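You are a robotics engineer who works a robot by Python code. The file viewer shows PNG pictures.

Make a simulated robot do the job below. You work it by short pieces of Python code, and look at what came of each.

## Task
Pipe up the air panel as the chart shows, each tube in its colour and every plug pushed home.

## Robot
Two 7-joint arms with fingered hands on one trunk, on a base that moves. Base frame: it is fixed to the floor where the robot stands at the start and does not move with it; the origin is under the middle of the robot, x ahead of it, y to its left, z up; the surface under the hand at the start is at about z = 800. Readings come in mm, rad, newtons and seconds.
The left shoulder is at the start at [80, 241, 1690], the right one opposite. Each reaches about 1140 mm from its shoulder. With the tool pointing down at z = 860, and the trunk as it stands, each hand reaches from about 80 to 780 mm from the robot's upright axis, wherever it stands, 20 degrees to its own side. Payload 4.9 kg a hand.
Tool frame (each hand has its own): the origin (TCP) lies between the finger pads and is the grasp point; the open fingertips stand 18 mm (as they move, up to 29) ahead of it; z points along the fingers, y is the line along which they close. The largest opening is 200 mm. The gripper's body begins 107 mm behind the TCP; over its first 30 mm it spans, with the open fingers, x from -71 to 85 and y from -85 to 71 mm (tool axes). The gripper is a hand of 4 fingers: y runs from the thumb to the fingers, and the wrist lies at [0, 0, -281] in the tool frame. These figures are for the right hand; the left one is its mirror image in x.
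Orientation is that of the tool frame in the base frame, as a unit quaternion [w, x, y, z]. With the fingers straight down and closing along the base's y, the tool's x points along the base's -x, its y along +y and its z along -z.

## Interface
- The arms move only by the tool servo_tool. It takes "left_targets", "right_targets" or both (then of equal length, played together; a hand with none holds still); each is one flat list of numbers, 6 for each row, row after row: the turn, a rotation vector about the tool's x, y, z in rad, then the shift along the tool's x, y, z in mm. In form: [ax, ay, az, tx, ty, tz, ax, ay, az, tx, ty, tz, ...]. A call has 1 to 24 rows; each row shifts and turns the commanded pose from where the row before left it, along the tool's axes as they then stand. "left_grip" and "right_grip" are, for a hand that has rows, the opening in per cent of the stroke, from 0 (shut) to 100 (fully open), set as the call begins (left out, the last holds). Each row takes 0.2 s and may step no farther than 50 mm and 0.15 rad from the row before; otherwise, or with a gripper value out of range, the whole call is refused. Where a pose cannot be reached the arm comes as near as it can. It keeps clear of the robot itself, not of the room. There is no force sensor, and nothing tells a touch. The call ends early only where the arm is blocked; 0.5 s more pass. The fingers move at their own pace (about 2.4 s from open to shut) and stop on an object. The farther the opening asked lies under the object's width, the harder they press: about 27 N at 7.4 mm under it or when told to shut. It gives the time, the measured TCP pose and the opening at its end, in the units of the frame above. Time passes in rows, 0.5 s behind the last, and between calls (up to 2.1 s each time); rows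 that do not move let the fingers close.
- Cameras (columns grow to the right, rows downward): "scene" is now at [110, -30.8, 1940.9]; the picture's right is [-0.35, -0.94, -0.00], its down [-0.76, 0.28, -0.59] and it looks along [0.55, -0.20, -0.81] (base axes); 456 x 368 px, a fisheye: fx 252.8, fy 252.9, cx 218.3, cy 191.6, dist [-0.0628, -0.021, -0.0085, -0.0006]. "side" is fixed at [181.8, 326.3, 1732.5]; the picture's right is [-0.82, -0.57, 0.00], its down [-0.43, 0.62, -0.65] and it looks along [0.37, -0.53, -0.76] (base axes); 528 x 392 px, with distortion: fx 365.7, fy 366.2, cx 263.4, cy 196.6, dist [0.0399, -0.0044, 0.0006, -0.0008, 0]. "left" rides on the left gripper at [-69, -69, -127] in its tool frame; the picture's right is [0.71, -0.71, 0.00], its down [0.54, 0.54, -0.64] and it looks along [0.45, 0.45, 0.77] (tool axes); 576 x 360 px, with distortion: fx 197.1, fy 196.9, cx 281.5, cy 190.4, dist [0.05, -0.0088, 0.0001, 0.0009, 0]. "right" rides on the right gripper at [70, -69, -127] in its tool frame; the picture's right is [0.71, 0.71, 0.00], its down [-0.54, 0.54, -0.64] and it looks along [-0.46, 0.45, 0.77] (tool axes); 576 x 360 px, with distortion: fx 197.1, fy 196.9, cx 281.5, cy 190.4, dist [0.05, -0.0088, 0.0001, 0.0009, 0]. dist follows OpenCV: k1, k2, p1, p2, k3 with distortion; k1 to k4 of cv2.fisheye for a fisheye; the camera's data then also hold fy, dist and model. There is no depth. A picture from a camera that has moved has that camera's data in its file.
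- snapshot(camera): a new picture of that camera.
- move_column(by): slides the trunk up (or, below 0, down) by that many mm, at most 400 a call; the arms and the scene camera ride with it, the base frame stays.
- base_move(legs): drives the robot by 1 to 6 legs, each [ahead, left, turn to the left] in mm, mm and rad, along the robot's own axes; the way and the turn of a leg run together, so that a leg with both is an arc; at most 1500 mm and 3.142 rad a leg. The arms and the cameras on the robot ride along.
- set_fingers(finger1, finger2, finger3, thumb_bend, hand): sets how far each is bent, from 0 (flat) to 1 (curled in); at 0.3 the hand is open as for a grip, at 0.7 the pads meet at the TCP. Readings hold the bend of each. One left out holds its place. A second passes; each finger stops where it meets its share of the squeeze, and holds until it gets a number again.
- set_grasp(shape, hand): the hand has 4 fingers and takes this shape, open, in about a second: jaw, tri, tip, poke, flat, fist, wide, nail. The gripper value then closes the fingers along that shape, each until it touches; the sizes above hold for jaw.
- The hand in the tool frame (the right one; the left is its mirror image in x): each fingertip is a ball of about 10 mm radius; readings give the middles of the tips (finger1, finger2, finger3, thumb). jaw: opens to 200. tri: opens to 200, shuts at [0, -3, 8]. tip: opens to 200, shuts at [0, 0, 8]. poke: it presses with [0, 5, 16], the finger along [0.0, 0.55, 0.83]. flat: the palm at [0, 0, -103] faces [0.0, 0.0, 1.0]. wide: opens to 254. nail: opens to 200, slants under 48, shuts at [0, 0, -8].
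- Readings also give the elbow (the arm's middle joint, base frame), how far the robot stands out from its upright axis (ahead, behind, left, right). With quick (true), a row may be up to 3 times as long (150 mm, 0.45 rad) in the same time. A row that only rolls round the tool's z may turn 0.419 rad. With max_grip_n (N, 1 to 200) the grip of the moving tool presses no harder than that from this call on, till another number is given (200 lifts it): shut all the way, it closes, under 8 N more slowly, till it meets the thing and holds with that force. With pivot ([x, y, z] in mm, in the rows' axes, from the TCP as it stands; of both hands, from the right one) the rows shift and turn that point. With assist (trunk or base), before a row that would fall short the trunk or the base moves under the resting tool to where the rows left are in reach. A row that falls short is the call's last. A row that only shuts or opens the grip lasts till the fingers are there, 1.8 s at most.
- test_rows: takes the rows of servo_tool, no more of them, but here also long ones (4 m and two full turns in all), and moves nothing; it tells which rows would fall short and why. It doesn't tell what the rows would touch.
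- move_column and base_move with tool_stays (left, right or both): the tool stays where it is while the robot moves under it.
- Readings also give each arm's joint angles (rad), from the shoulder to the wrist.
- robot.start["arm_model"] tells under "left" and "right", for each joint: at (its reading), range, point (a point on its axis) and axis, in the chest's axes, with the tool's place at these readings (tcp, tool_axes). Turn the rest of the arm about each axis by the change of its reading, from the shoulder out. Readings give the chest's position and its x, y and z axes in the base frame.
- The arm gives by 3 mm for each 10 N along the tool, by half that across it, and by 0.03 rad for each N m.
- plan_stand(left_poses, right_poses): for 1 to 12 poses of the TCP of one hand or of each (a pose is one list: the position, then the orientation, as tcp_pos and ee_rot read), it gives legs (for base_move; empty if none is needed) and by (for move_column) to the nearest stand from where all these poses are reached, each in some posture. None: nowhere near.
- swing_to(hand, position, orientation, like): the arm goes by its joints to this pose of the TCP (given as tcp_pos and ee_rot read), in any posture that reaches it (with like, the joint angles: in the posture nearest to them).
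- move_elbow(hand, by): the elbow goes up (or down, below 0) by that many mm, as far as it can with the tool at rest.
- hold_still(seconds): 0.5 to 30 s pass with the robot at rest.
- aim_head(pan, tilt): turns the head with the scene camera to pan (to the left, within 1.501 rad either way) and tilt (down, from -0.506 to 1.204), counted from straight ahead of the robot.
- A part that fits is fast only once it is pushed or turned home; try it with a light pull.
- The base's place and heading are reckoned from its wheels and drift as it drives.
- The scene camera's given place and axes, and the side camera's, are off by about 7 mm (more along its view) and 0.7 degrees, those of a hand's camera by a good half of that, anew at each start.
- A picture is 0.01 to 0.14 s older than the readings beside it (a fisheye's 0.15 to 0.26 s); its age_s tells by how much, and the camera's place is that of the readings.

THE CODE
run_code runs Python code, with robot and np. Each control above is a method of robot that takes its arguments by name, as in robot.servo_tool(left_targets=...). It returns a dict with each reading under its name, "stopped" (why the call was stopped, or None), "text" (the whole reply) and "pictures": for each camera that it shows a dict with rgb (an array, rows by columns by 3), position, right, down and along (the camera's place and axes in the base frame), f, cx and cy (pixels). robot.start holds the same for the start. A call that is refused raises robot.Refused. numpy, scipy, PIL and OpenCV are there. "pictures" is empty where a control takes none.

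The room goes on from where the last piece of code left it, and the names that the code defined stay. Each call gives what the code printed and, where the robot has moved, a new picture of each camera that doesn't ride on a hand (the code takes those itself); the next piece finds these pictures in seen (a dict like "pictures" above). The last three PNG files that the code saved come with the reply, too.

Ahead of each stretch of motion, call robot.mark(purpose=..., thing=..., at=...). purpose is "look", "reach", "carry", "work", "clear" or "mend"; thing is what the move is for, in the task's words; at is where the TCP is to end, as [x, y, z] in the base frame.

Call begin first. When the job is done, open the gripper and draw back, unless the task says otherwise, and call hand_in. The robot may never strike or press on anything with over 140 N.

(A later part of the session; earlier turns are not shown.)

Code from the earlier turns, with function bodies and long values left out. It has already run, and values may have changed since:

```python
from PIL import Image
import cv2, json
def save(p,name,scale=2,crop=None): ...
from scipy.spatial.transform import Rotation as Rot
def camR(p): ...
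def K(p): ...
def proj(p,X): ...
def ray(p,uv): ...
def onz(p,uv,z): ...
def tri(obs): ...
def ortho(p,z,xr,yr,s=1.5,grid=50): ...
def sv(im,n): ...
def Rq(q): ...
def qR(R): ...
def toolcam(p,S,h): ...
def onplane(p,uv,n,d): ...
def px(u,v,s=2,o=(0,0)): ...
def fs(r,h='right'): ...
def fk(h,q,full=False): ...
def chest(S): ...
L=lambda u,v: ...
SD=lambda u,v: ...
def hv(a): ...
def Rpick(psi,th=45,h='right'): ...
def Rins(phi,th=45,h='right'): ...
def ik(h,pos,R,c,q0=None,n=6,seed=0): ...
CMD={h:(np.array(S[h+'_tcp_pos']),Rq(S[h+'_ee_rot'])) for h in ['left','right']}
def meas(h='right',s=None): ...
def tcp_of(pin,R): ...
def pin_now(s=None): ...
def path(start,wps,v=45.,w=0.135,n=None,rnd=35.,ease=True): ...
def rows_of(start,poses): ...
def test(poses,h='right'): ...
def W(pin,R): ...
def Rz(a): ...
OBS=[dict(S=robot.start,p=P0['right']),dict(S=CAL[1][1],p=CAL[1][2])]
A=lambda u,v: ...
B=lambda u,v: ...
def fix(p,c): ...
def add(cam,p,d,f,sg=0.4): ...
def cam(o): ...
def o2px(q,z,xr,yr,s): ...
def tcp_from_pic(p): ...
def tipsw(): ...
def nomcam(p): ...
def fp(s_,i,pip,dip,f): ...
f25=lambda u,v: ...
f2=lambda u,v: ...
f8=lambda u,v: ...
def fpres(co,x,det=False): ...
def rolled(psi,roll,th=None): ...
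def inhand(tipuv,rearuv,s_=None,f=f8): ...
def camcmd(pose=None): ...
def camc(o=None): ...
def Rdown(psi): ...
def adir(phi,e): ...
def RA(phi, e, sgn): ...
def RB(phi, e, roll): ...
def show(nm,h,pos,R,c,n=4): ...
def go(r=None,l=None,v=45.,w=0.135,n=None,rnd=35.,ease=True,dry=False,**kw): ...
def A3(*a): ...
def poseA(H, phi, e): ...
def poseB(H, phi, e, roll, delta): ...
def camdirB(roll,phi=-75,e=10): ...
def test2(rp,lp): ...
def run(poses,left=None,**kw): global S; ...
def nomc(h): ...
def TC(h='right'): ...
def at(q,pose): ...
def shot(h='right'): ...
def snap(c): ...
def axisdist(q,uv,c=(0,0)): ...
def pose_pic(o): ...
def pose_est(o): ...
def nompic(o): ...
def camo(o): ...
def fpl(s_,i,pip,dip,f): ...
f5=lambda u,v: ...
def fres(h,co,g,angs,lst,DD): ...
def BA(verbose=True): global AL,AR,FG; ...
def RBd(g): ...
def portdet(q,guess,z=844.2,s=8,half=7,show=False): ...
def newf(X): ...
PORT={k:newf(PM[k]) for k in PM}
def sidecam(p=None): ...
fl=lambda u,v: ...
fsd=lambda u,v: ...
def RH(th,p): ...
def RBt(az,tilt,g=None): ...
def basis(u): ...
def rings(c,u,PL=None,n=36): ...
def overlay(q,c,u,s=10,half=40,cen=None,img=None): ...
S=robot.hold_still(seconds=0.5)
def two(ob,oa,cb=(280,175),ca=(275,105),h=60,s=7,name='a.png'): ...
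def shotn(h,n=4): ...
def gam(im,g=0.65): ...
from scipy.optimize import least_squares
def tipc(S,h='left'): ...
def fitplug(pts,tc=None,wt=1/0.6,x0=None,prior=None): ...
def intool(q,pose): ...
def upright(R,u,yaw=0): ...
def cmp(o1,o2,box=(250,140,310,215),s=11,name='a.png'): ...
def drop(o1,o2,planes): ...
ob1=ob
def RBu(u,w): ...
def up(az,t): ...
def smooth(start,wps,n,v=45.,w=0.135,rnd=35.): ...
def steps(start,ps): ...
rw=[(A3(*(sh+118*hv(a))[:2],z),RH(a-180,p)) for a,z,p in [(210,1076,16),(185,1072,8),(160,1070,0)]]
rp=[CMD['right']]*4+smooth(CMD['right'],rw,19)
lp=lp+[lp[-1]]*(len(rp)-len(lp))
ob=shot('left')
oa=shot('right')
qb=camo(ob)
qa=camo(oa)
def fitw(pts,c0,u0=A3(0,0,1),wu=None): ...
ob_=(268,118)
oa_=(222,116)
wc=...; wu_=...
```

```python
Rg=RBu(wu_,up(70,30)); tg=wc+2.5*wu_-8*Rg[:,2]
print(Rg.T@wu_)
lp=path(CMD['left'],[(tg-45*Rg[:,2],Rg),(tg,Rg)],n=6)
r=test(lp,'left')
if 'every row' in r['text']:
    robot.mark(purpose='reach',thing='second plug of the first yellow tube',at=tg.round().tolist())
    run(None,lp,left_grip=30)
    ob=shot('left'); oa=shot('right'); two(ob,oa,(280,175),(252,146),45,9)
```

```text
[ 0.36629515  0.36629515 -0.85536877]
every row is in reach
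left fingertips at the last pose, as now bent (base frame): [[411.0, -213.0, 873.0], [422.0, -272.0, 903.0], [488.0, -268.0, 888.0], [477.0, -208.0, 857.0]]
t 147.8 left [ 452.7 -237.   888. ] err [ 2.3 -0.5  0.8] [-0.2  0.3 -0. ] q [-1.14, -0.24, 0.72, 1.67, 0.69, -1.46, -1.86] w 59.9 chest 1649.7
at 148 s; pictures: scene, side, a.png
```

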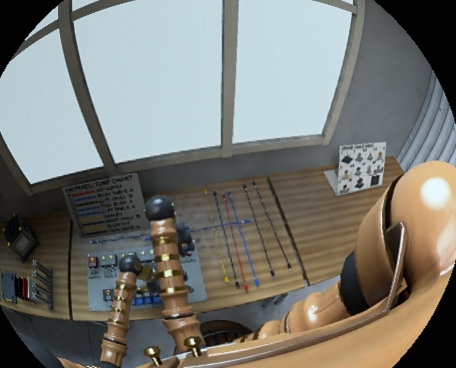

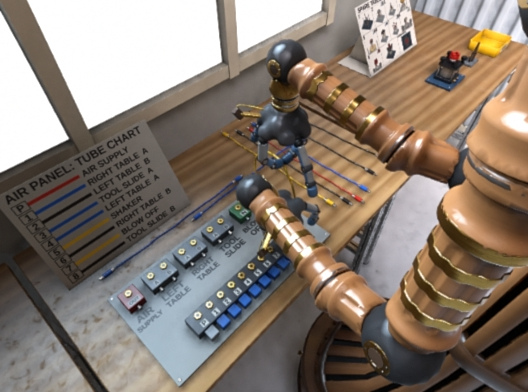

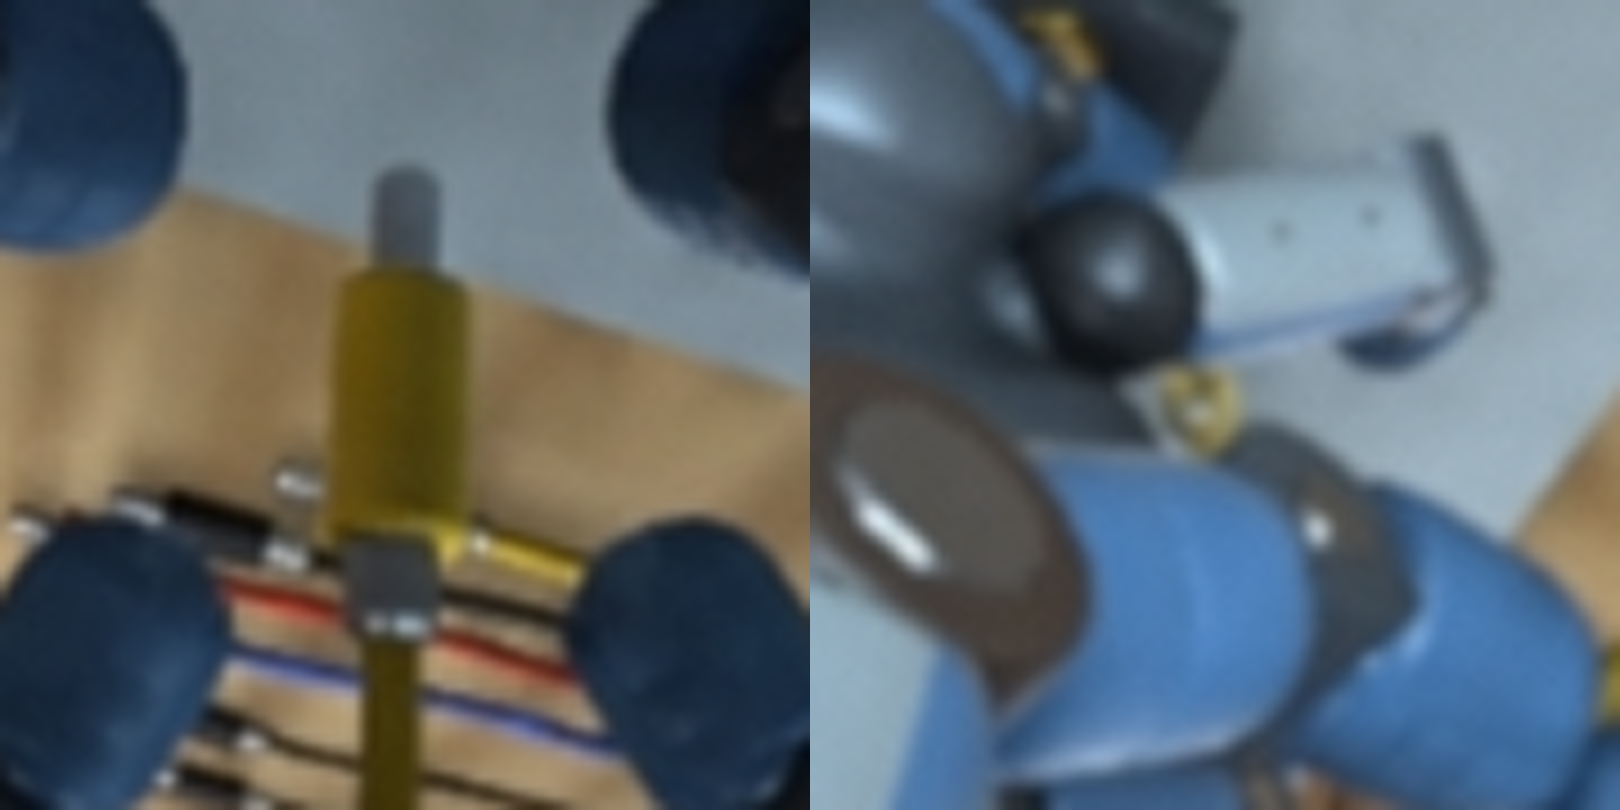

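```python
t0,R0=CMD['left']; p1=t0+2.5*wu_
run(None,[(p1,R0)]*7,left_grip=0)
print(S['left_fingertips'])
ob=shotn('left',4); save(dict(rgb=gam(ob['p']['rgb'])),'a.png',12,(245,135,315,210))
```

```text
t 149.6 left [ 452.1 -236.3  889.8] err [1.1 0.4 0.2] [-0.2  0.3 -0. ] q [-1.14, -0.24, 0.72, 1.67, 0.69, -1.46, -1.85] w 10.1 chest 1649.7
[[-17.8, -0.2, 9.6], [0.1, 16.9, 9.0], [14.9, -0.2, 9.5], [0.3, -16.3, 9.2]]
at 150 s; pictures: scene, side, a.png
```

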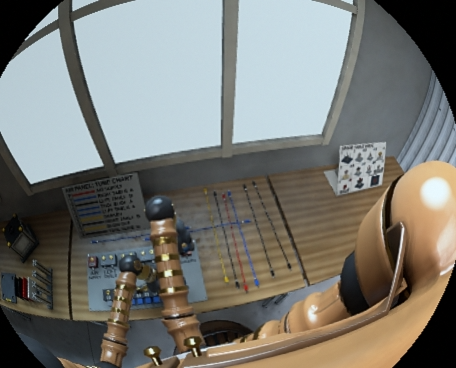

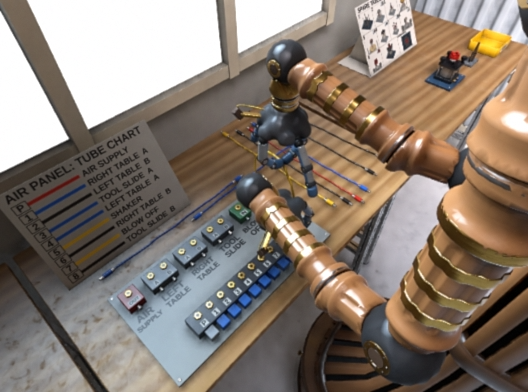

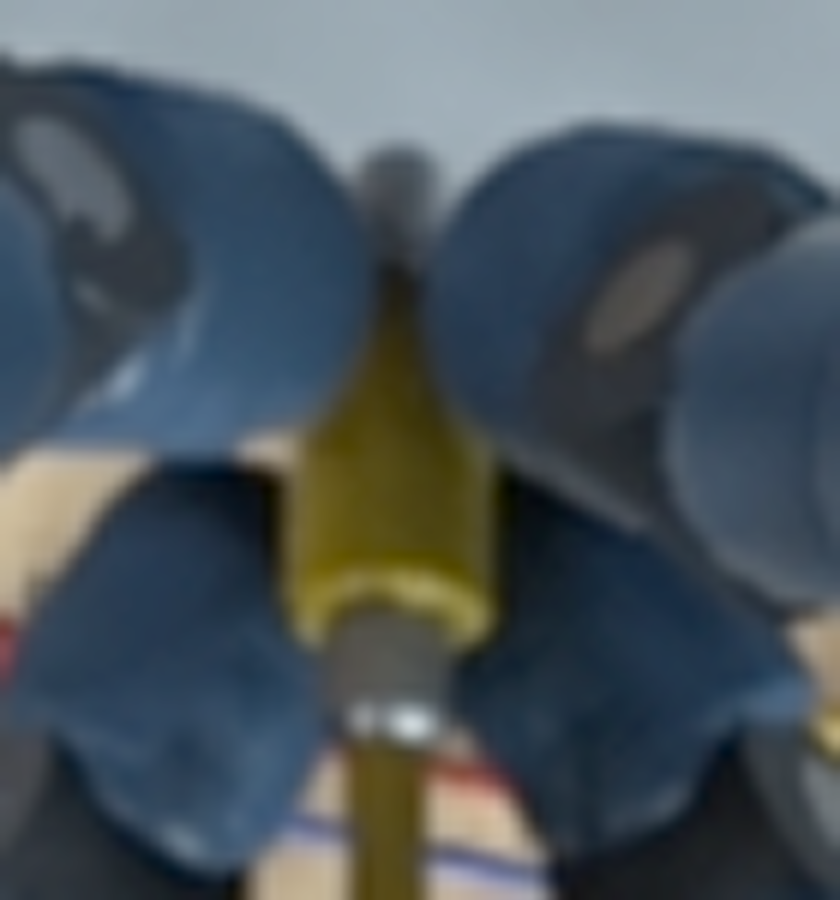

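```python
S=robot.hold_still(seconds=0.5); print(S['left_gripper_width'],S['left_fingertips'])
ob=shotn('left',4); save(dict(rgb=gam(ob['p']['rgb'])),'a.png',12,(245,135,315,210))
```

```text
12.7 [[-16.2, 1.6, 7.0], [-0.2, 12.9, 5.9], [10.9, -0.7, 5.7], [-0.4, -13.8, 6.9]]
at 150 s; pictures: scene, side, a.png
```

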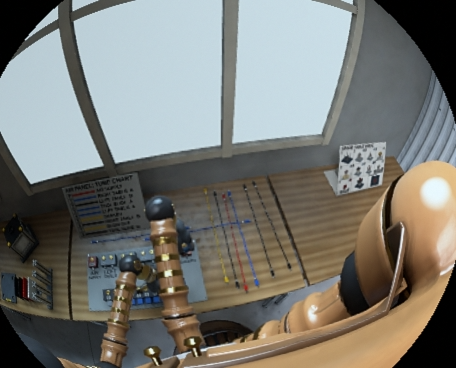

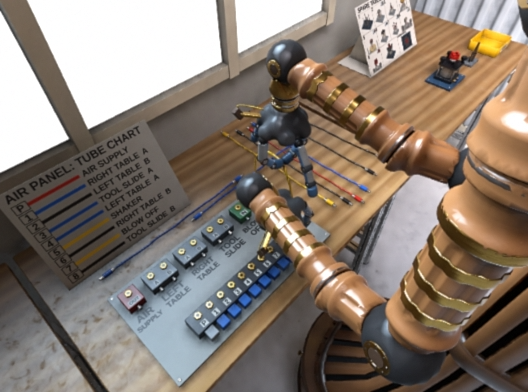

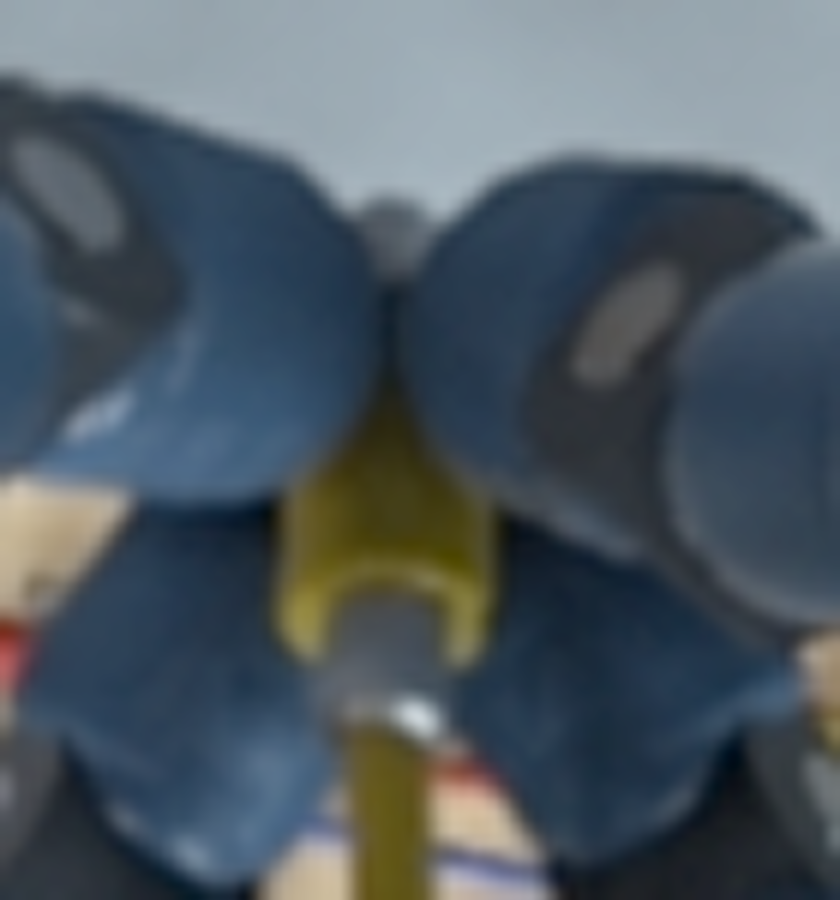

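```python
qt=TC('left')
# picture before closing: pose known from triangulation
o_pre=[o for o in OBS if o['h']=='left'][-3]
pp=pose_est(o_pre); c_t=pp[1].T@(wc-pp[0]); u_t=pp[1].T@wu_; print(c_t,u_t)
ss=np.arange(-30,30,.1); uv=proj(qt,c_t+ss[:,None]*u_t)
for nm,p in [('tipc',(407,198)),('bodytop',(397,542)),('fer',(390,628))]:
    d=np.linalg.norm(uv-px(*p,9,(235,130)),axis=1); print(nm,ss[d.argmin()].round(1),d.min().round(1))
o=(245,135)
pc,pu=fitplug([(qt,-20.7,px(392,240,12,o),.3),(qt,13,px(387,630,12,o),.4),(qt,22,px(387,735,12,o),.4)],tipc(S))
q=dict(qt); q['rgb']=gam(ob['p']['rgb']); q2=dict(qt); q2['rgb']=gam(o_pre['p']['rgb'])
Image.fromarray(np.hstack([overlay(q,pc,pu,12,36),overlay(q2,c_t,u_t,12,36)])).save('a.png')
```

```text
[-1.24976682  0.23893273  9.98140827] [ 0.36386434  0.37056409 -0.85456714]
tipc -20.4 1.9
bodytop 16.4 1.4
fer 24.9 0.7
c [-2.5 -0.4  6. ] u [ 0.254  0.248 -0.935] tilt 20.8 tip [-8.5 -6.3 28.4] res [-0.1  0.2  0.1 -1.2 -0.1  1.   0.1 -0.1] sd [0.3  0.32 0.58 0.02 0.02]
at 150 s; pictures: a.png
```

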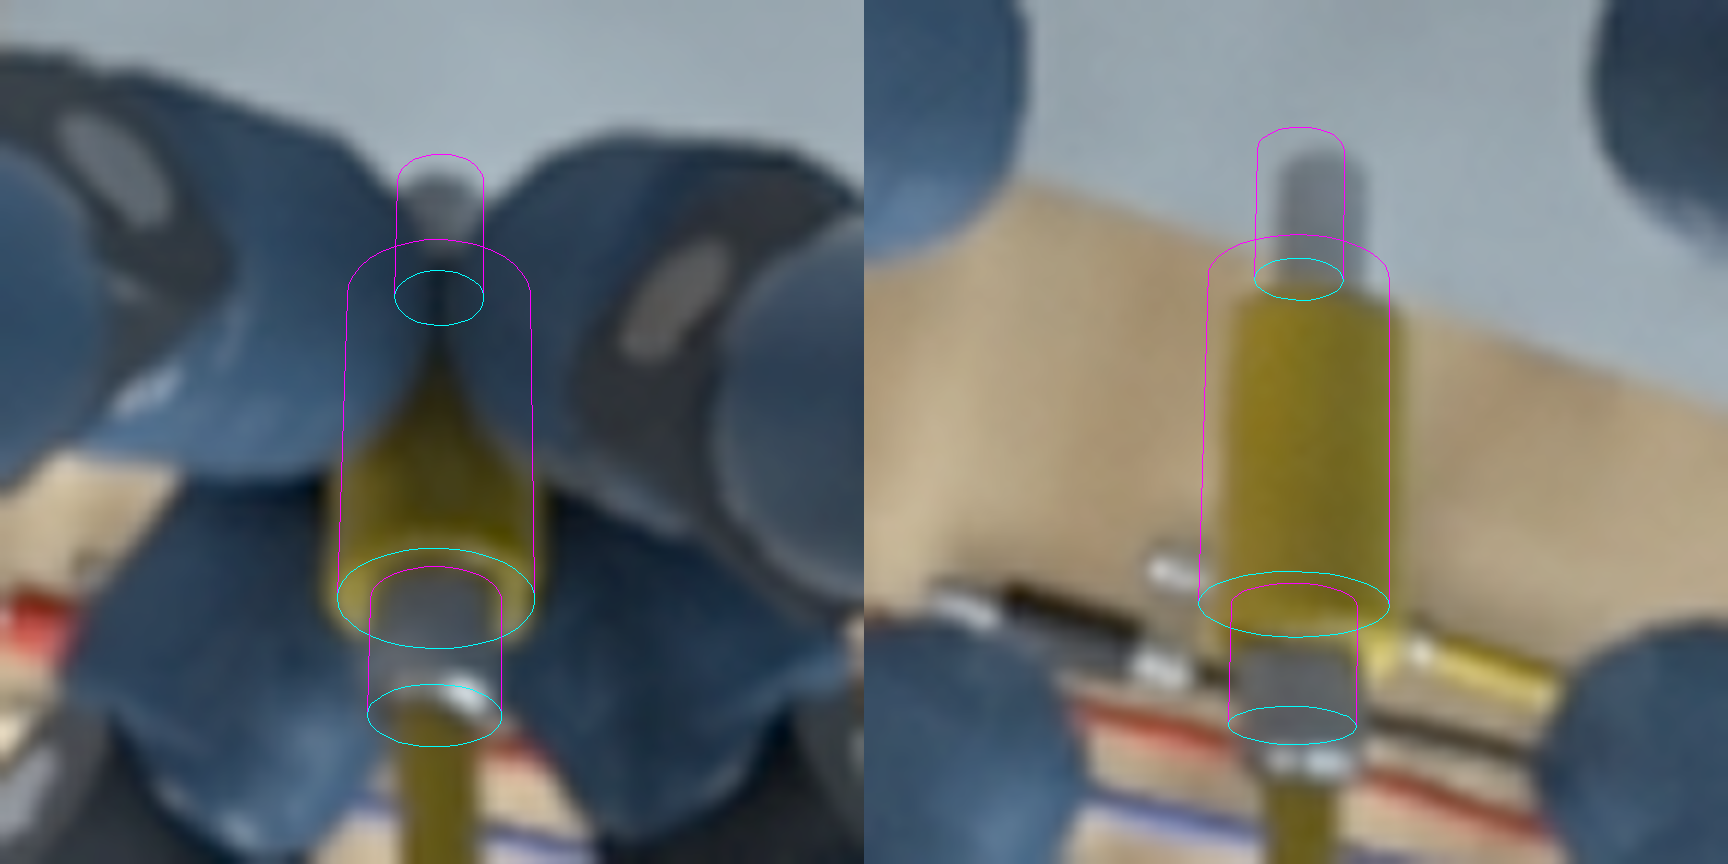

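```python
PL=[(-25.3,-13,3.2),(-13,13,6.6),(13,22,4.3)]
def inhand(tipxy,topxy,ferxy,s=12,o=(245,135)):
    p=[(qt,22,px(*ferxy,s,o),.4)]
    if tipxy: p.append((qt,-22.9,px(*tipxy,s,o),.3))
    if topxy: p.append((qt,13,px(*topxy,s,o),.5))
    return fitplug(p,tipc(S))
pc,pu=inhand((392,240),(387,630),(387,733))
def overport(name,pc,pu,beta,h=10):
    """left pose with the plug upright, its body's lower end 13+h above the port, camera at azimuth beta"""
    R=upright(CMD['left'][1],pu,0); cam=R@A3(-1,-1,0); a=np.degrees(np.arctan2(cam[1],cam[0])); R=Rz(beta-a)@R
    return PORT[name]+A3(0,0,26+h)-R@pc,R
ti,Ri=overport('5',pc,pu,84,8); print(ti,Ri.round(2))
t0,R0=CMD['left']; ta,Ra=CMD['right']
lp=[(t0,R0)]*2+path((t0,R0),[(t0+A3(12,40,14),Rot.from_matrix([R0,R0,Ri]).mean().as_matrix()),(ti+A3(-5,-25,10),Ri),(ti,Ri)],n=9)
Rp=Rdown(-9); hov=A3(663,-472,885)
rp=[(ta,Ra)]*2+path((ta,Ra),[(ta+A3(0,-40,25),Ra),(A3(620,-440,1040),Rp),(hov,Rp)],n=12)
print(steps(CMD['left'],lp),steps(CMD['right'],rp))
lp=lp+[lp[-1]]*(len(rp)-len(lp)); test2(rp,lp)
```

```text
c [-2.3 -0.3  5.2] u [ 0.203  0.195 -0.96 ] tilt 16.3 tip [-7.2 -4.9 28.3] res [-0.1  0.6 -0.1  0.1  0.1 -0.9  0.1 -0.1] sd [0.33 0.34 0.63 0.01 0.01]
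[501.4210137  -80.8482103  883.81171136] [[ 0.63 -0.77 -0.02]
 [-0.75 -0.6  -0.28]
 [ 0.2   0.19 -0.96]]
(np.float64(21.0), np.float64(0.057)) (np.float64(34.3), np.float64(0.04))
right hand would fall short: row 17, 18, 20, 22, 24 (row 17: joint 1 at its end (1 is at the shoulder); short by 7.0 mm and 0.0 rad; another posture of the arm reaches the last pose; with assist the robot looks for a place from which the rows are in reach)
left fingertips at the last pose, as now bent (base frame): [[491.0, -71.0, 874.0], [492.0, -90.0, 880.0], [510.0, -90.0, 880.0], [513.0, -74.0, 874.0]]
right fingertips at the last pose, as now bent (base frame): [[782.0, -490.0, 883.0], [661.0, -480.0, 893.0], [543.0, -453.0, 881.0], [664.0, -463.0, 893.0]]
at 150 s; pictures: scene, side
```

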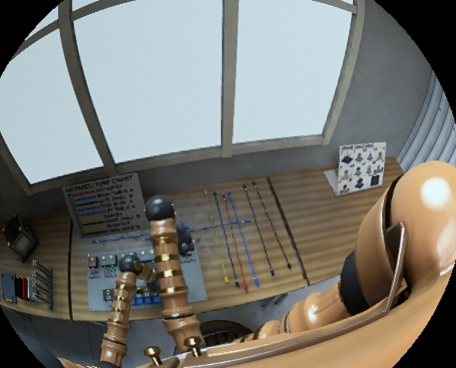

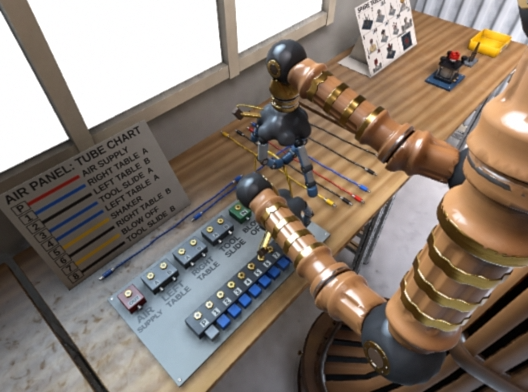

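```python
ch=np.array(S['chest position'])
for p in [hov,A3(663,-472,803),A3(640,-400,1130)]:
    print(p); 
    for s_ in ik('right',p,Rp,ch,q0=np.array([.8,.35,-.15,1.66,.06,-1.7,1.5]),n=4): print('  ',s_)
r=test([(ta+A3(0,-40,25),Ra),(A3(620,-440,1040),Rp),(hov,Rp),(A3(663,-472,803),Rp)],'right')
```

```text
[ 663. -472.  885.]
   (np.float64(0.4675039671198924), array([ 0.28,  0.2 , -0.42,  1.36,  0.08, -1.54,  1.86]), array([ 255., -521., 1220.]))
   (np.float64(0.4651910266714052), array([ 0.11,  0.19, -0.2 ,  1.36,  0.04, -1.54,  1.82]), array([ 253., -507., 1219.]))
[ 663. -472.  803.]
   (np.float64(0.7148464598429101), array([ 0.58,  0.33, -0.96,  1.09,  0.28, -1.29,  2.  ]), array([ 288., -565., 1235.]))
   (np.float64(0.6876278369346478), array([ 0.18,  0.24, -0.33,  1.09,  0.08, -1.32,  1.85]), array([ 276., -515., 1226.]))
   (np.float64(0.6850741321587857), array([-0.11,  0.23,  0.07,  1.09, -0.01, -1.32,  1.77]), array([ 273., -490., 1225.]))
   (np.float64(0.09891843815335877), array([ 0.68,  0.39, -1.17,  1.09, -2.76,  1.27, -1.07]), array([ 298., -588., 1244.]))
[ 640. -400. 1130.]
   (np.float64(0.1673716951673132), array([ 0.83,  0.76, -1.51,  1.88, -2.35,  1.84, -0.5 ]), array([ 369., -703., 1329.]))
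   (np.float64(0.1496068767630907), array([ 0.83,  0.73, -1.49,  1.88,  0.77, -1.86,  2.62]), array([ 365., -698., 1322.]))
   (np.float64(0.12491588867745507), array([ 0.82,  0.7 , -1.46,  1.88,  0.74, -1.88,  2.6 ]), array([ 359., -689., 1313.]))
right hand would fall short: row 3, 4 (row 3: joint 1 at its end (1 is at the shoulder); short by 143.0 mm and 0.0 rad; another posture of the arm reaches the last pose; with assist the robot looks for a place from which the rows are in reach)
right fingertips at the last pose, as now bent (base frame): [[783.0, -490.0, 801.0], [662.0, -480.0, 811.0], [544.0, -453.0, 799.0], [664.0, -464.0, 811.0]]
at 150 s; pictures: scene, side
```

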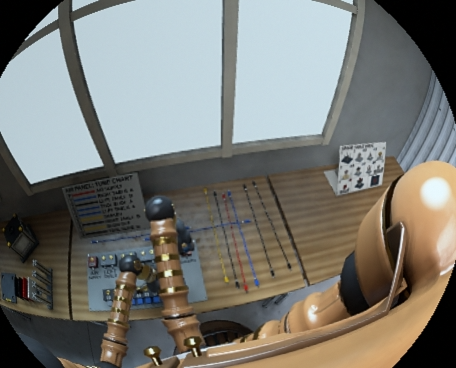

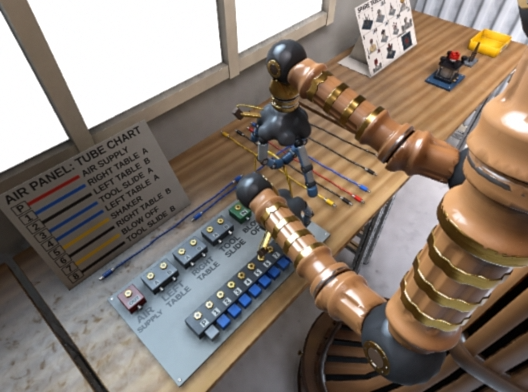

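```python
lp=[(t0,R0)]*2+path((t0,R0),[(t0+A3(12,40,14),Rot.from_matrix([R0,R0,Ri]).mean().as_matrix()),(ti+A3(-5,-25,10),Ri),(ti,Ri)],n=9)
rp=[(ta,Ra)]*2+path((ta,Ra),[(ta+A3(5,-30,15),Ra),(A3(580,-400,1075),Rp)],n=9)
robot.mark(purpose='carry',thing='first yellow tube, plug to port 5',at=ti.round().tolist())
run(rp,lp,right_grip=9,max_grip_n=200)
print(S['left_fingertips'])
ob=shotn('left',4); oa=shot('right')
save(dict(rgb=gam(ob['p']['rgb'],.8)),'b.png',2.5); save(oa['p'],'a.png',2.5);save(dict(rgb=gam(ob['p']['rgb'])),'c.png',12,(245,135,315,210))
```

```text
t 153.5 right [ 577.1 -398.4 1075.1] err [-2.9  1.6  0.1] [-0.  -0.  -0.1] q [1.65, -0.61, -1.45, 1.98, -0.63, -1.84, 1.32] w 19.1 chest 1651.0
t 153.5 left [504.2 -81.5 883. ] err [ 2.8 -0.7 -0.8] [-0.1 -0.3 -0. ] q [-1.19, -0.36, 0.89, 1.73, 0.55, -1.43, -2.18] w 12.7 chest 1651.0
[[-15.7, -0.1, 8.9], [0.0, 13.0, 7.1], [10.9, -0.7, 5.7], [-0.4, -13.8, 6.9]]
at 154 s; pictures: scene, side, b.png, a.png, c.png
```

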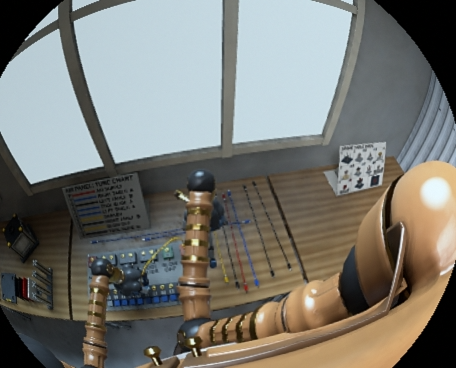

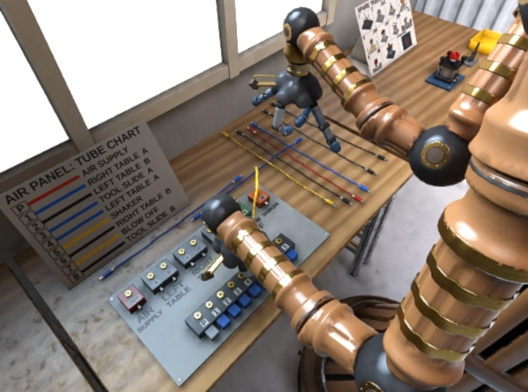

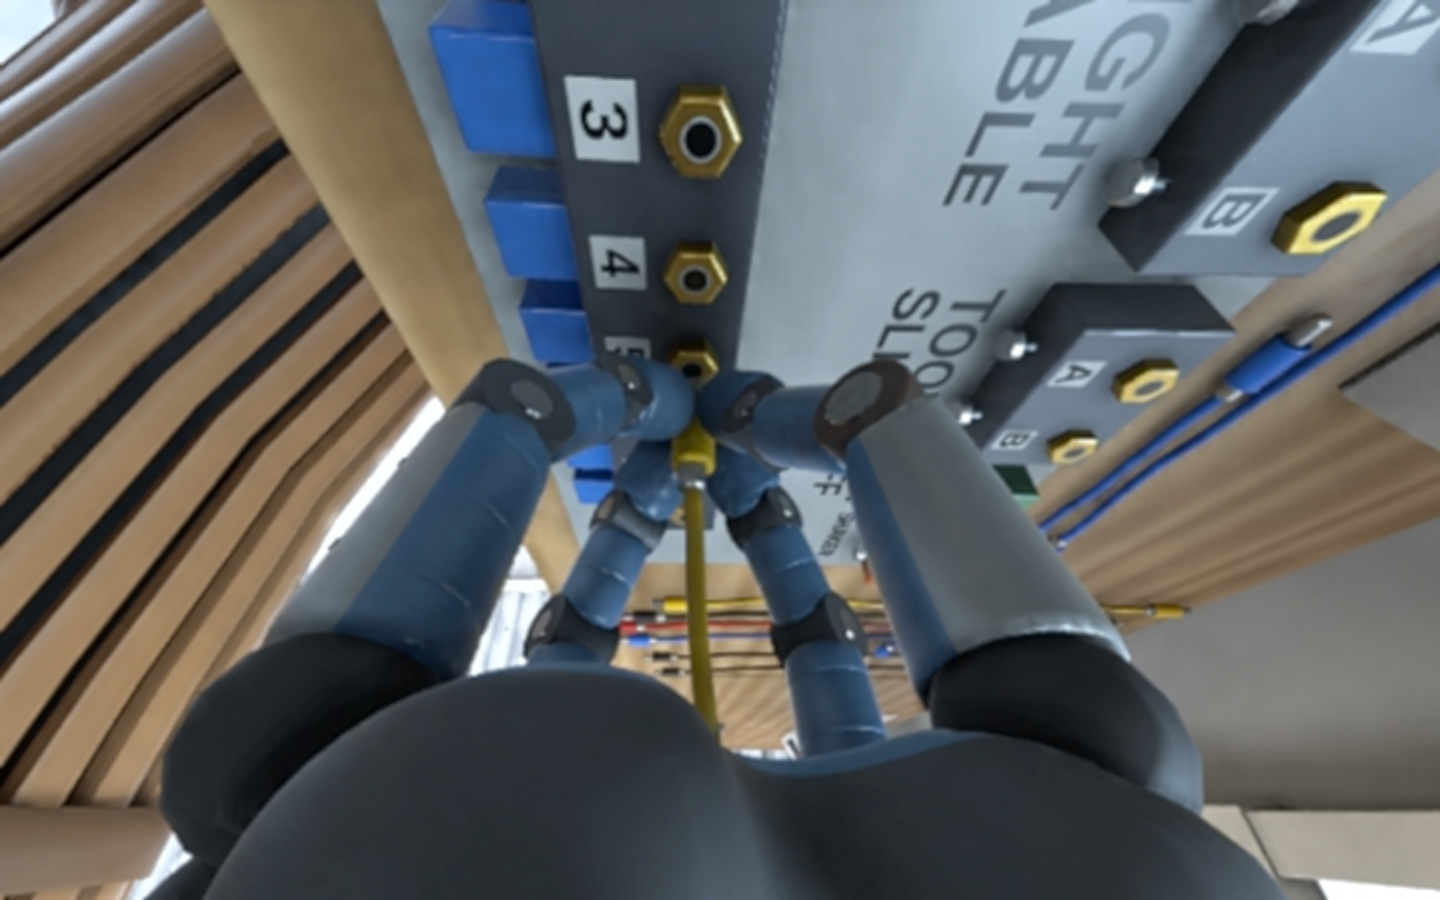

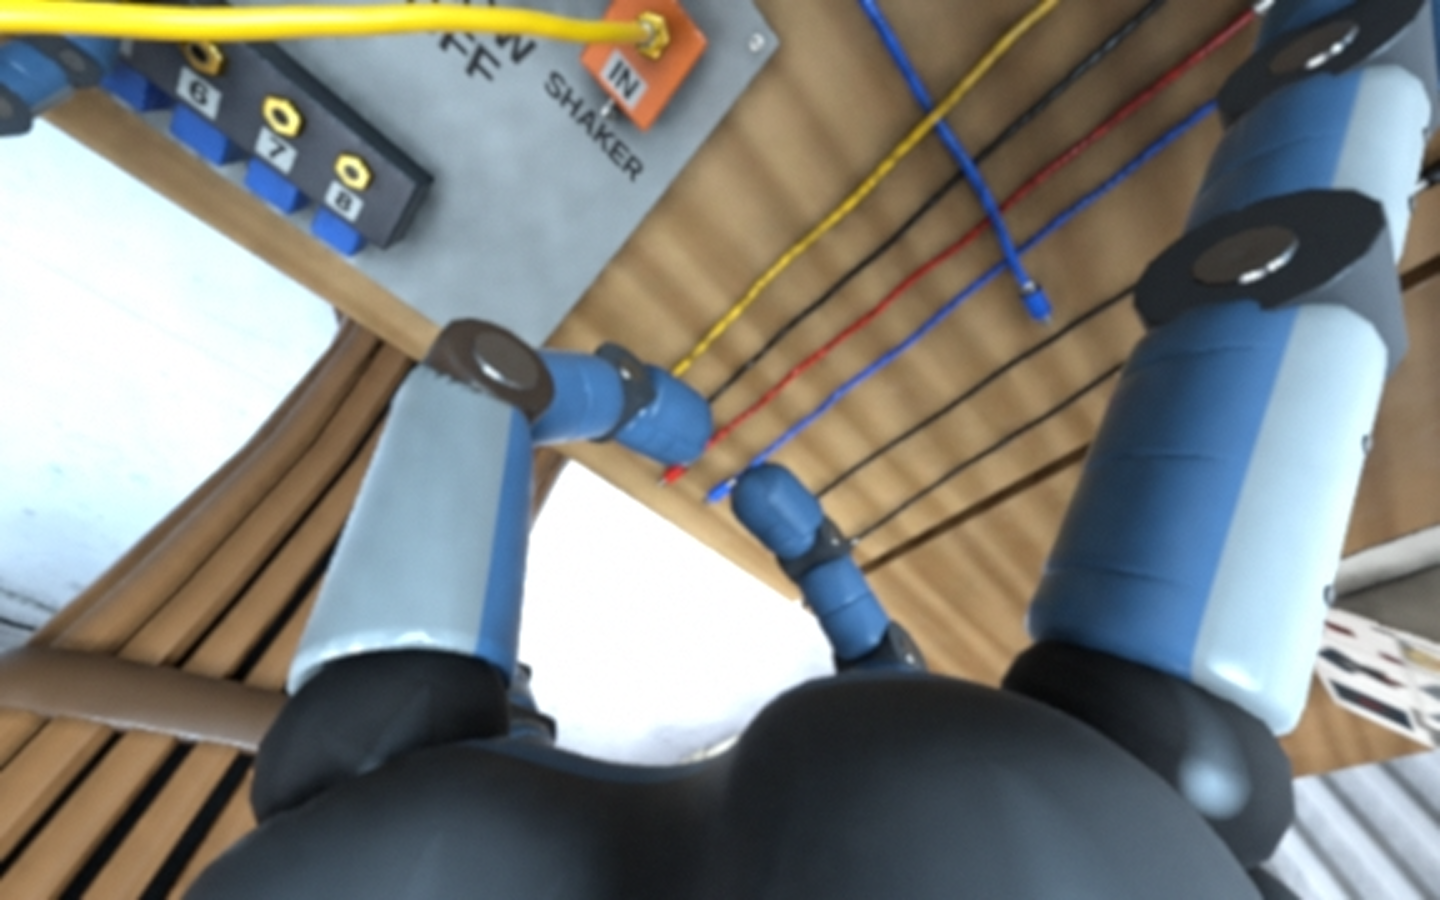

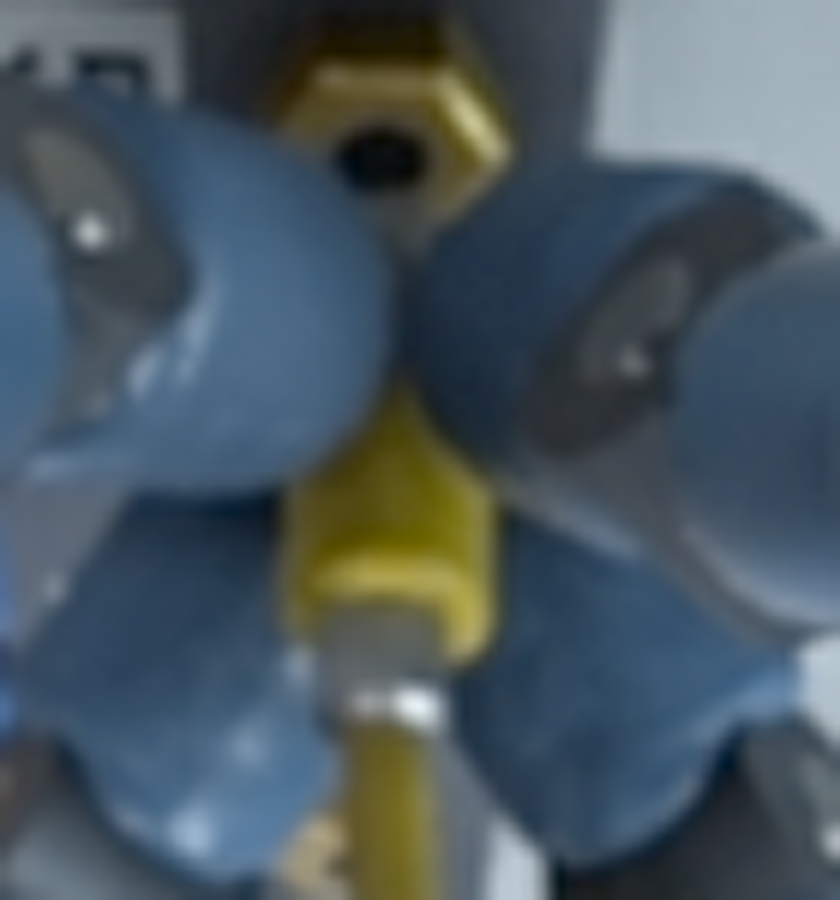

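```python
def locate(o,names,verbose=True):
    """hand pose from the visible free ports"""
    q=camo(o); t,R=pose_est(o); uv=[];Ps=[]
    for n_ in names:
        X,sc=portdet(q,PORT[n_]); 
        if verbose: print(n_,(X-PORT[n_]).round(1)[:2],round(sc),end='; ')
        if sc>15 and np.linalg.norm(X-PORT[n_])<5: uv.append(proj(q,X)); Ps.append(PORT[n_])
    uv=np.array(uv);Ps=np.array(Ps); tc_=TC(o['h'])
    def res(x):
        qq=at(tc_,(t+x[:3],Rot.from_rotvec(x[3:]/300).as_matrix()@R)); d=np.linalg.norm(Ps-qq['position'],axis=1)[:,None]
        return np.r_[((proj(qq,Ps)-uv)/np.hypot(.25,.35*197/d)).ravel(),x[:3]/1.0,x[3:]/.8]
    s_=least_squares(res,np.zeros(6)); x=s_.x
    T=(t+x[:3],Rot.from_rotvec(x[3:]/300).as_matrix()@R)
    print('\ncorr',x.round(2),'true-cmd',(T[0]-o['cmd'][0]).round(2),'res',s_.fun[:-6].round(1)); return T
ob=shotn('left',8)
T=locate(ob,['3','4','5','RB','TA','TB'])
im=ob['p']['rgb'][140:175,262:297].astype(np.float32); im=np.clip((im-10)*2.8,0,255).astype(np.uint8)
save(dict(rgb=im),'a.png',24)
save(dict(rgb=gam(ob['p']['rgb'])),'c.png',12,(245,135,315,210))
```

```text
3 [ 0.5 -0.2] 61; 4 [ 0.2 -0.4] 53; 5 [2.1 0.5] 35; RB [ 1.5 -0.2] 164; TA [ 1.2 -0.8] 103; TB [ 1.1 -0.8] 74; 
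corr [-0.73  0.1  -0.1  -0.25  0.55 -0.17] true-cmd [ 0.39  0.01 -1.8 ] res [ 0.7 -0.4  1.3 -0.6 -3.   1.5 -0.7  0.4  0.7 -0.5  0.6 -0.3]
at 154 s; pictures: a.png, c.png
```

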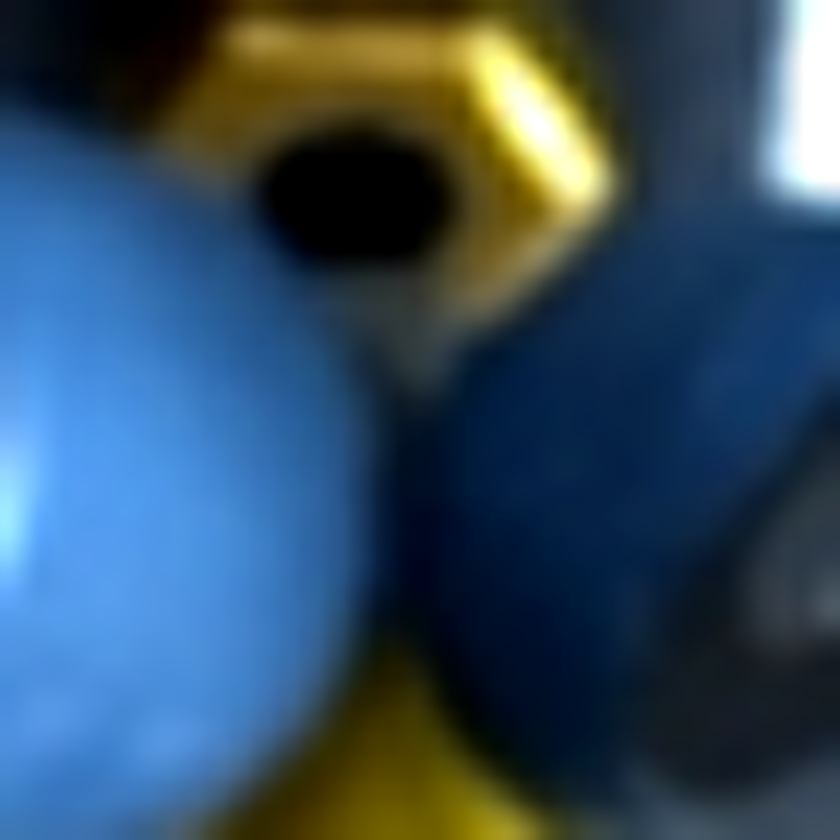

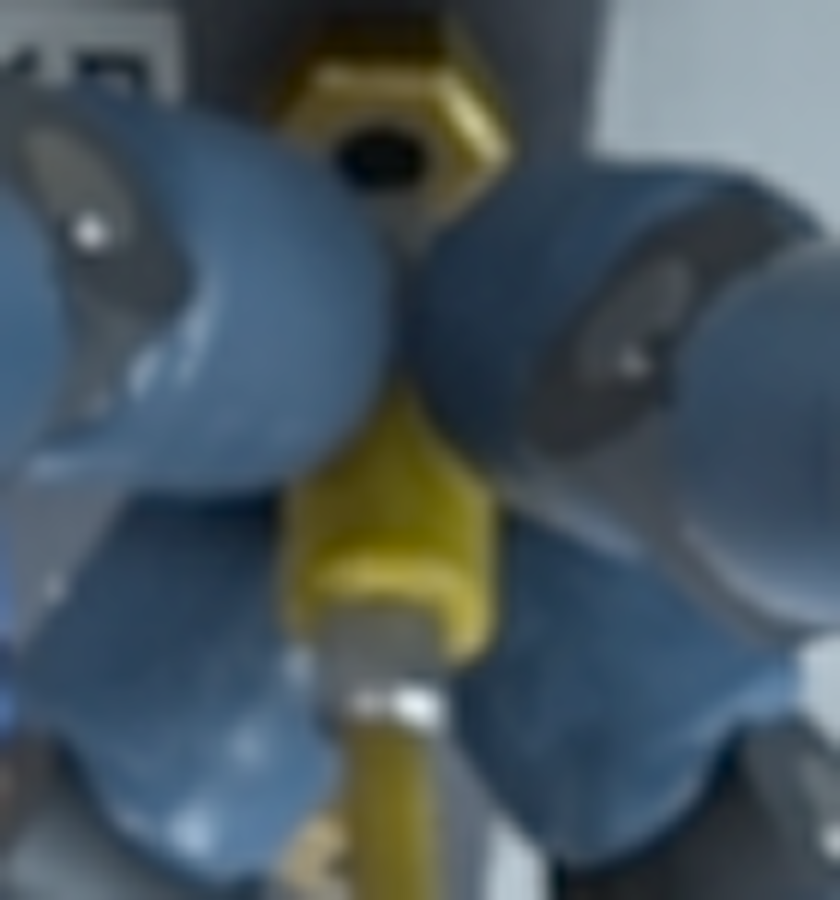

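```python
T=locate(ob,['3','4','RB','TA','TB'],False)
pc,pu=inhand((396,236),(387,620),(386,722))
def aim(name,T,pc,pu):
    t,R=T; tipw=t+R@(pc-23*pu); cw=t+R@pc; uw=R@pu
    e=(.75*tipw+.25*cw)-PORT[name]; print('tip off',(tipw-PORT[name]).round(1),'axis',uw.round(3),'body end above port',(cw-PORT[name])[2].round(1)-13)
    return A3(-e[0],-e[1],0),(cw-PORT[name])[2]-13
dxy,hgt=aim('5',T,pc,pu)
q=at(qt,T); print('port px',(proj(q,PORT['5'])-[245,135]+.5)*12)
```

```text
corr [-0.44 -0.15 -0.71 -0.25  0.08 -0.13] true-cmd [ 0.68 -0.24 -2.41] res [-0.4 -0.4  0.3 -0.1 -0.6  0.4  0.5 -0.2  0.3  0.1]
c [-2.2 -0.3  6.3] u [ 0.191  0.195 -0.962] tilt 15.8 tip [-6.8 -4.9 29.4] res [-0.1  0.6 -0.   0.1  0.1 -0.9  0.1 -0.1] sd [0.33 0.34 0.64 0.01 0.01]
tip off [ 1.1 -0.9  7.6] axis [-0.012  0.009  1.   ] body end above port 17.6
port px [381.96183909 158.65181449]
at 154 s; pictures: none, as the robot has not moved
```

```python
def zerr(o,names=None):
    a=pose_pic(o)[0]; b=meas(o['h'],o['S'])[0]; return (a+b)/2-o['cmd'][0]
def insert(name,dxy,hgt,o0,what,push=9.5,pull=3.5):
    global ob,ob1
    t0,R0=CMD['left']; b=t0+dxy; z=lambda d:(b-A3(0,0,d),R0); e0=zerr(o0)
    robot.mark(purpose='work',thing=what,at=(b-A3(0,0,hgt)).round().tolist())
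    d1=hgt-6; d0=max(hgt-14.5,0.5); n1=max(1,int(np.ceil(d0/8)))
    run(None,[z(d0*(k+1)/n1) for k in range(n1)]+[z(d0+(d1-d0)*k/3) for k in (1,2,3)])
    ob1=shot('left'); e1=zerr(ob1)-e0; print('entry lag',e1.round(1))
    if e1[2]>3.8: print('NOT ENTERED'); return False
    run(None,[z(d1+(hgt+push-d1)*k/4) for k in (1,2,3,4)]+[z(hgt+push)]*2+[z(hgt+3),z(hgt-pull)])
    ob=shot('left'); e2=zerr(ob)-e0; print('pull lag',e2.round(1),S['left_fingertips'])
    return e2[2]<-1.5
ob0=ob
ok=insert('5',dxy,hgt,ob0,'yellow plug into port 5'); print(ok)
Image.fromarray(np.hstack([cv2.resize(gam(o['p']['rgb'][135:210,250:310]),None,fx=9,fy=9,interpolation=cv2.INTER_CUBIC) for o in (ob0,ob1,ob)])).save('a.png')
T2=locate(ob,['3','4','RB','TA','TB'],False); print('body end above port',(T2[0]+T2[1]@pc-PORT['5'])-[0,0,13])
```

```text
t 154.9 left [502.  -80.4 872.4] err [ 1.6 -0.4  0.2] [ 0.  -0.1 -0. ] q [-1.19, -0.35, 0.89, 1.7, 0.56, -1.41, -2.19] w 12.6 chest 1651.1
entry lag [0.2 0.3 2.2]
t 156.7 left [502.2 -80.3 866.5] err [ 1.8 -0.3 -3.2] [ 0.1 -0.1  0. ] q [-1.21, -0.36, 0.9, 1.69, 0.56, -1.4, -2.19] w 12.6 chest 1649.1
pull lag [-0.1  0.1 -1.4] [[-16.1, 0.1, 7.1], [0.1, 13.1, 6.2], [11.1, -1.1, 6.4], [-0.4, -13.8, 6.9]]
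False

corr [-0.86 -0.17 -1.22 -0.44  0.07 -0.5 ] true-cmd [ 0.74 -0.19 -4.78] res [-0.3 -0.7  0.1 -0.2 -0.7  0.4  0.6 -0.4  0.3  0.3]
body end above port [-0.17200421  0.21913766  1.13143513]
at 157 s; pictures: scene, side, a.png
```

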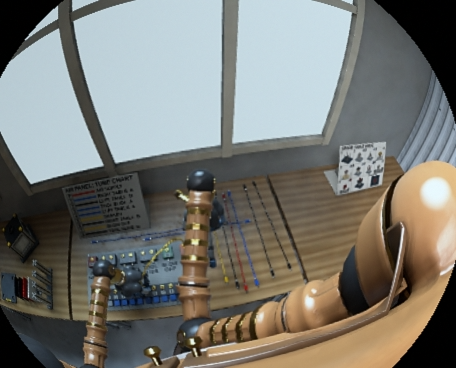

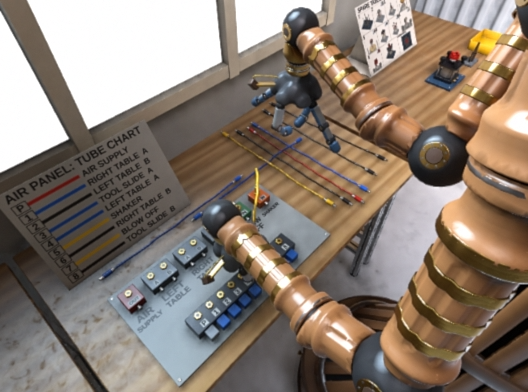

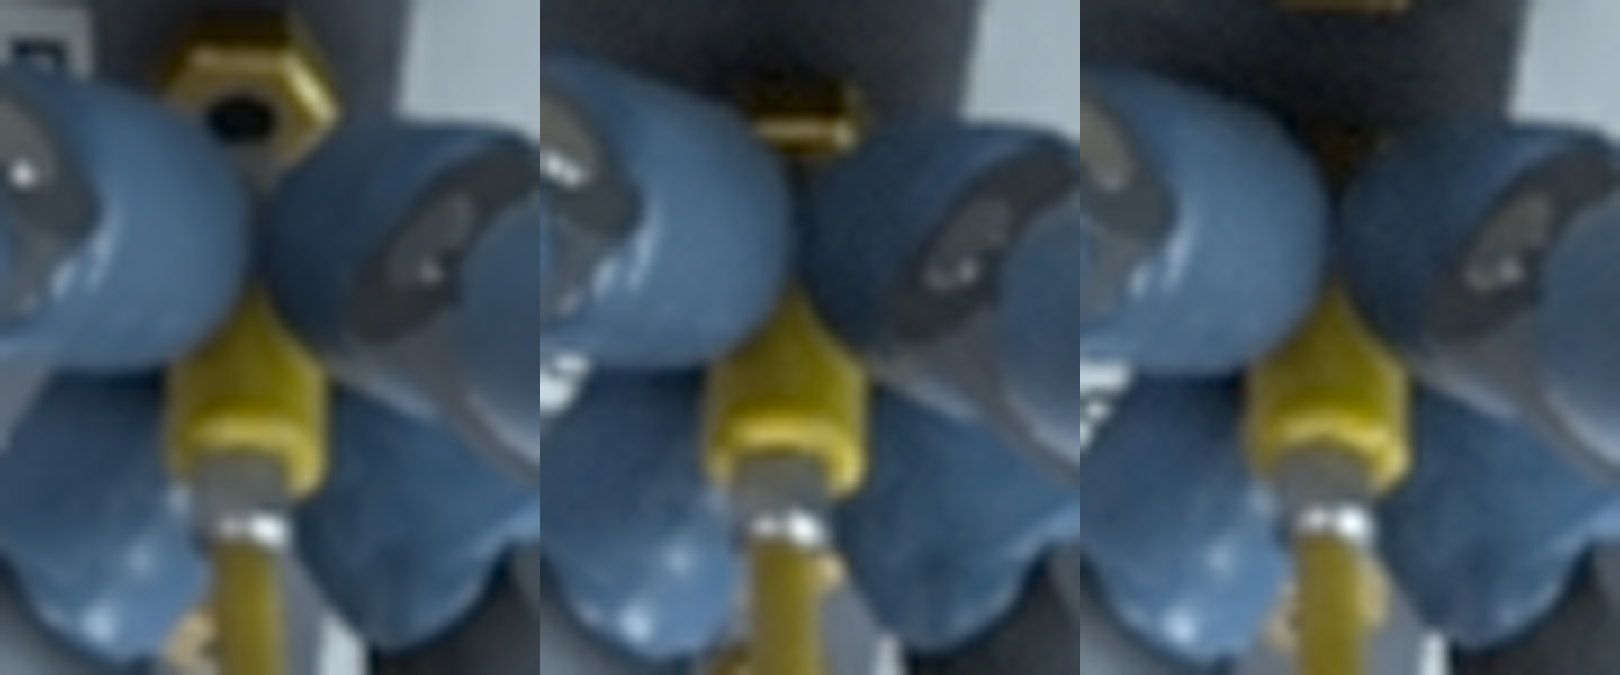

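```python
q0=np.array(S['right_joint angles']); ch=np.array(S['chest position'])
like=np.array([0.45,0.28,-0.6,1.36,0.15,-1.54,1.9])
for k in np.linspace(0,1,6): 
    tp,TR=fk('right',q0+(like-q0)*k); print((tp+ch).round(0),TR[:,2].round(2))
oa=shot('right'); qa=camo(oa)
sv(ortho(qa,804,(360,960),(-820,-300),1.8),'a.png')
```

```text
[ 579. -393. 1079.] [ 0.01 -0.   -1.  ]
[ 532. -404.  982.] [-0.07 -0.04 -1.  ]
[ 515. -447.  914.] [-0.11 -0.08 -0.99]
[ 542. -496.  881.] [-0.09 -0.1  -0.99]
[ 612. -522.  883.] [-0.03 -0.08 -1.  ]
[ 712. -500.  919.] [ 0.06 -0.   -1.  ]
at 157 s; pictures: a.png
```

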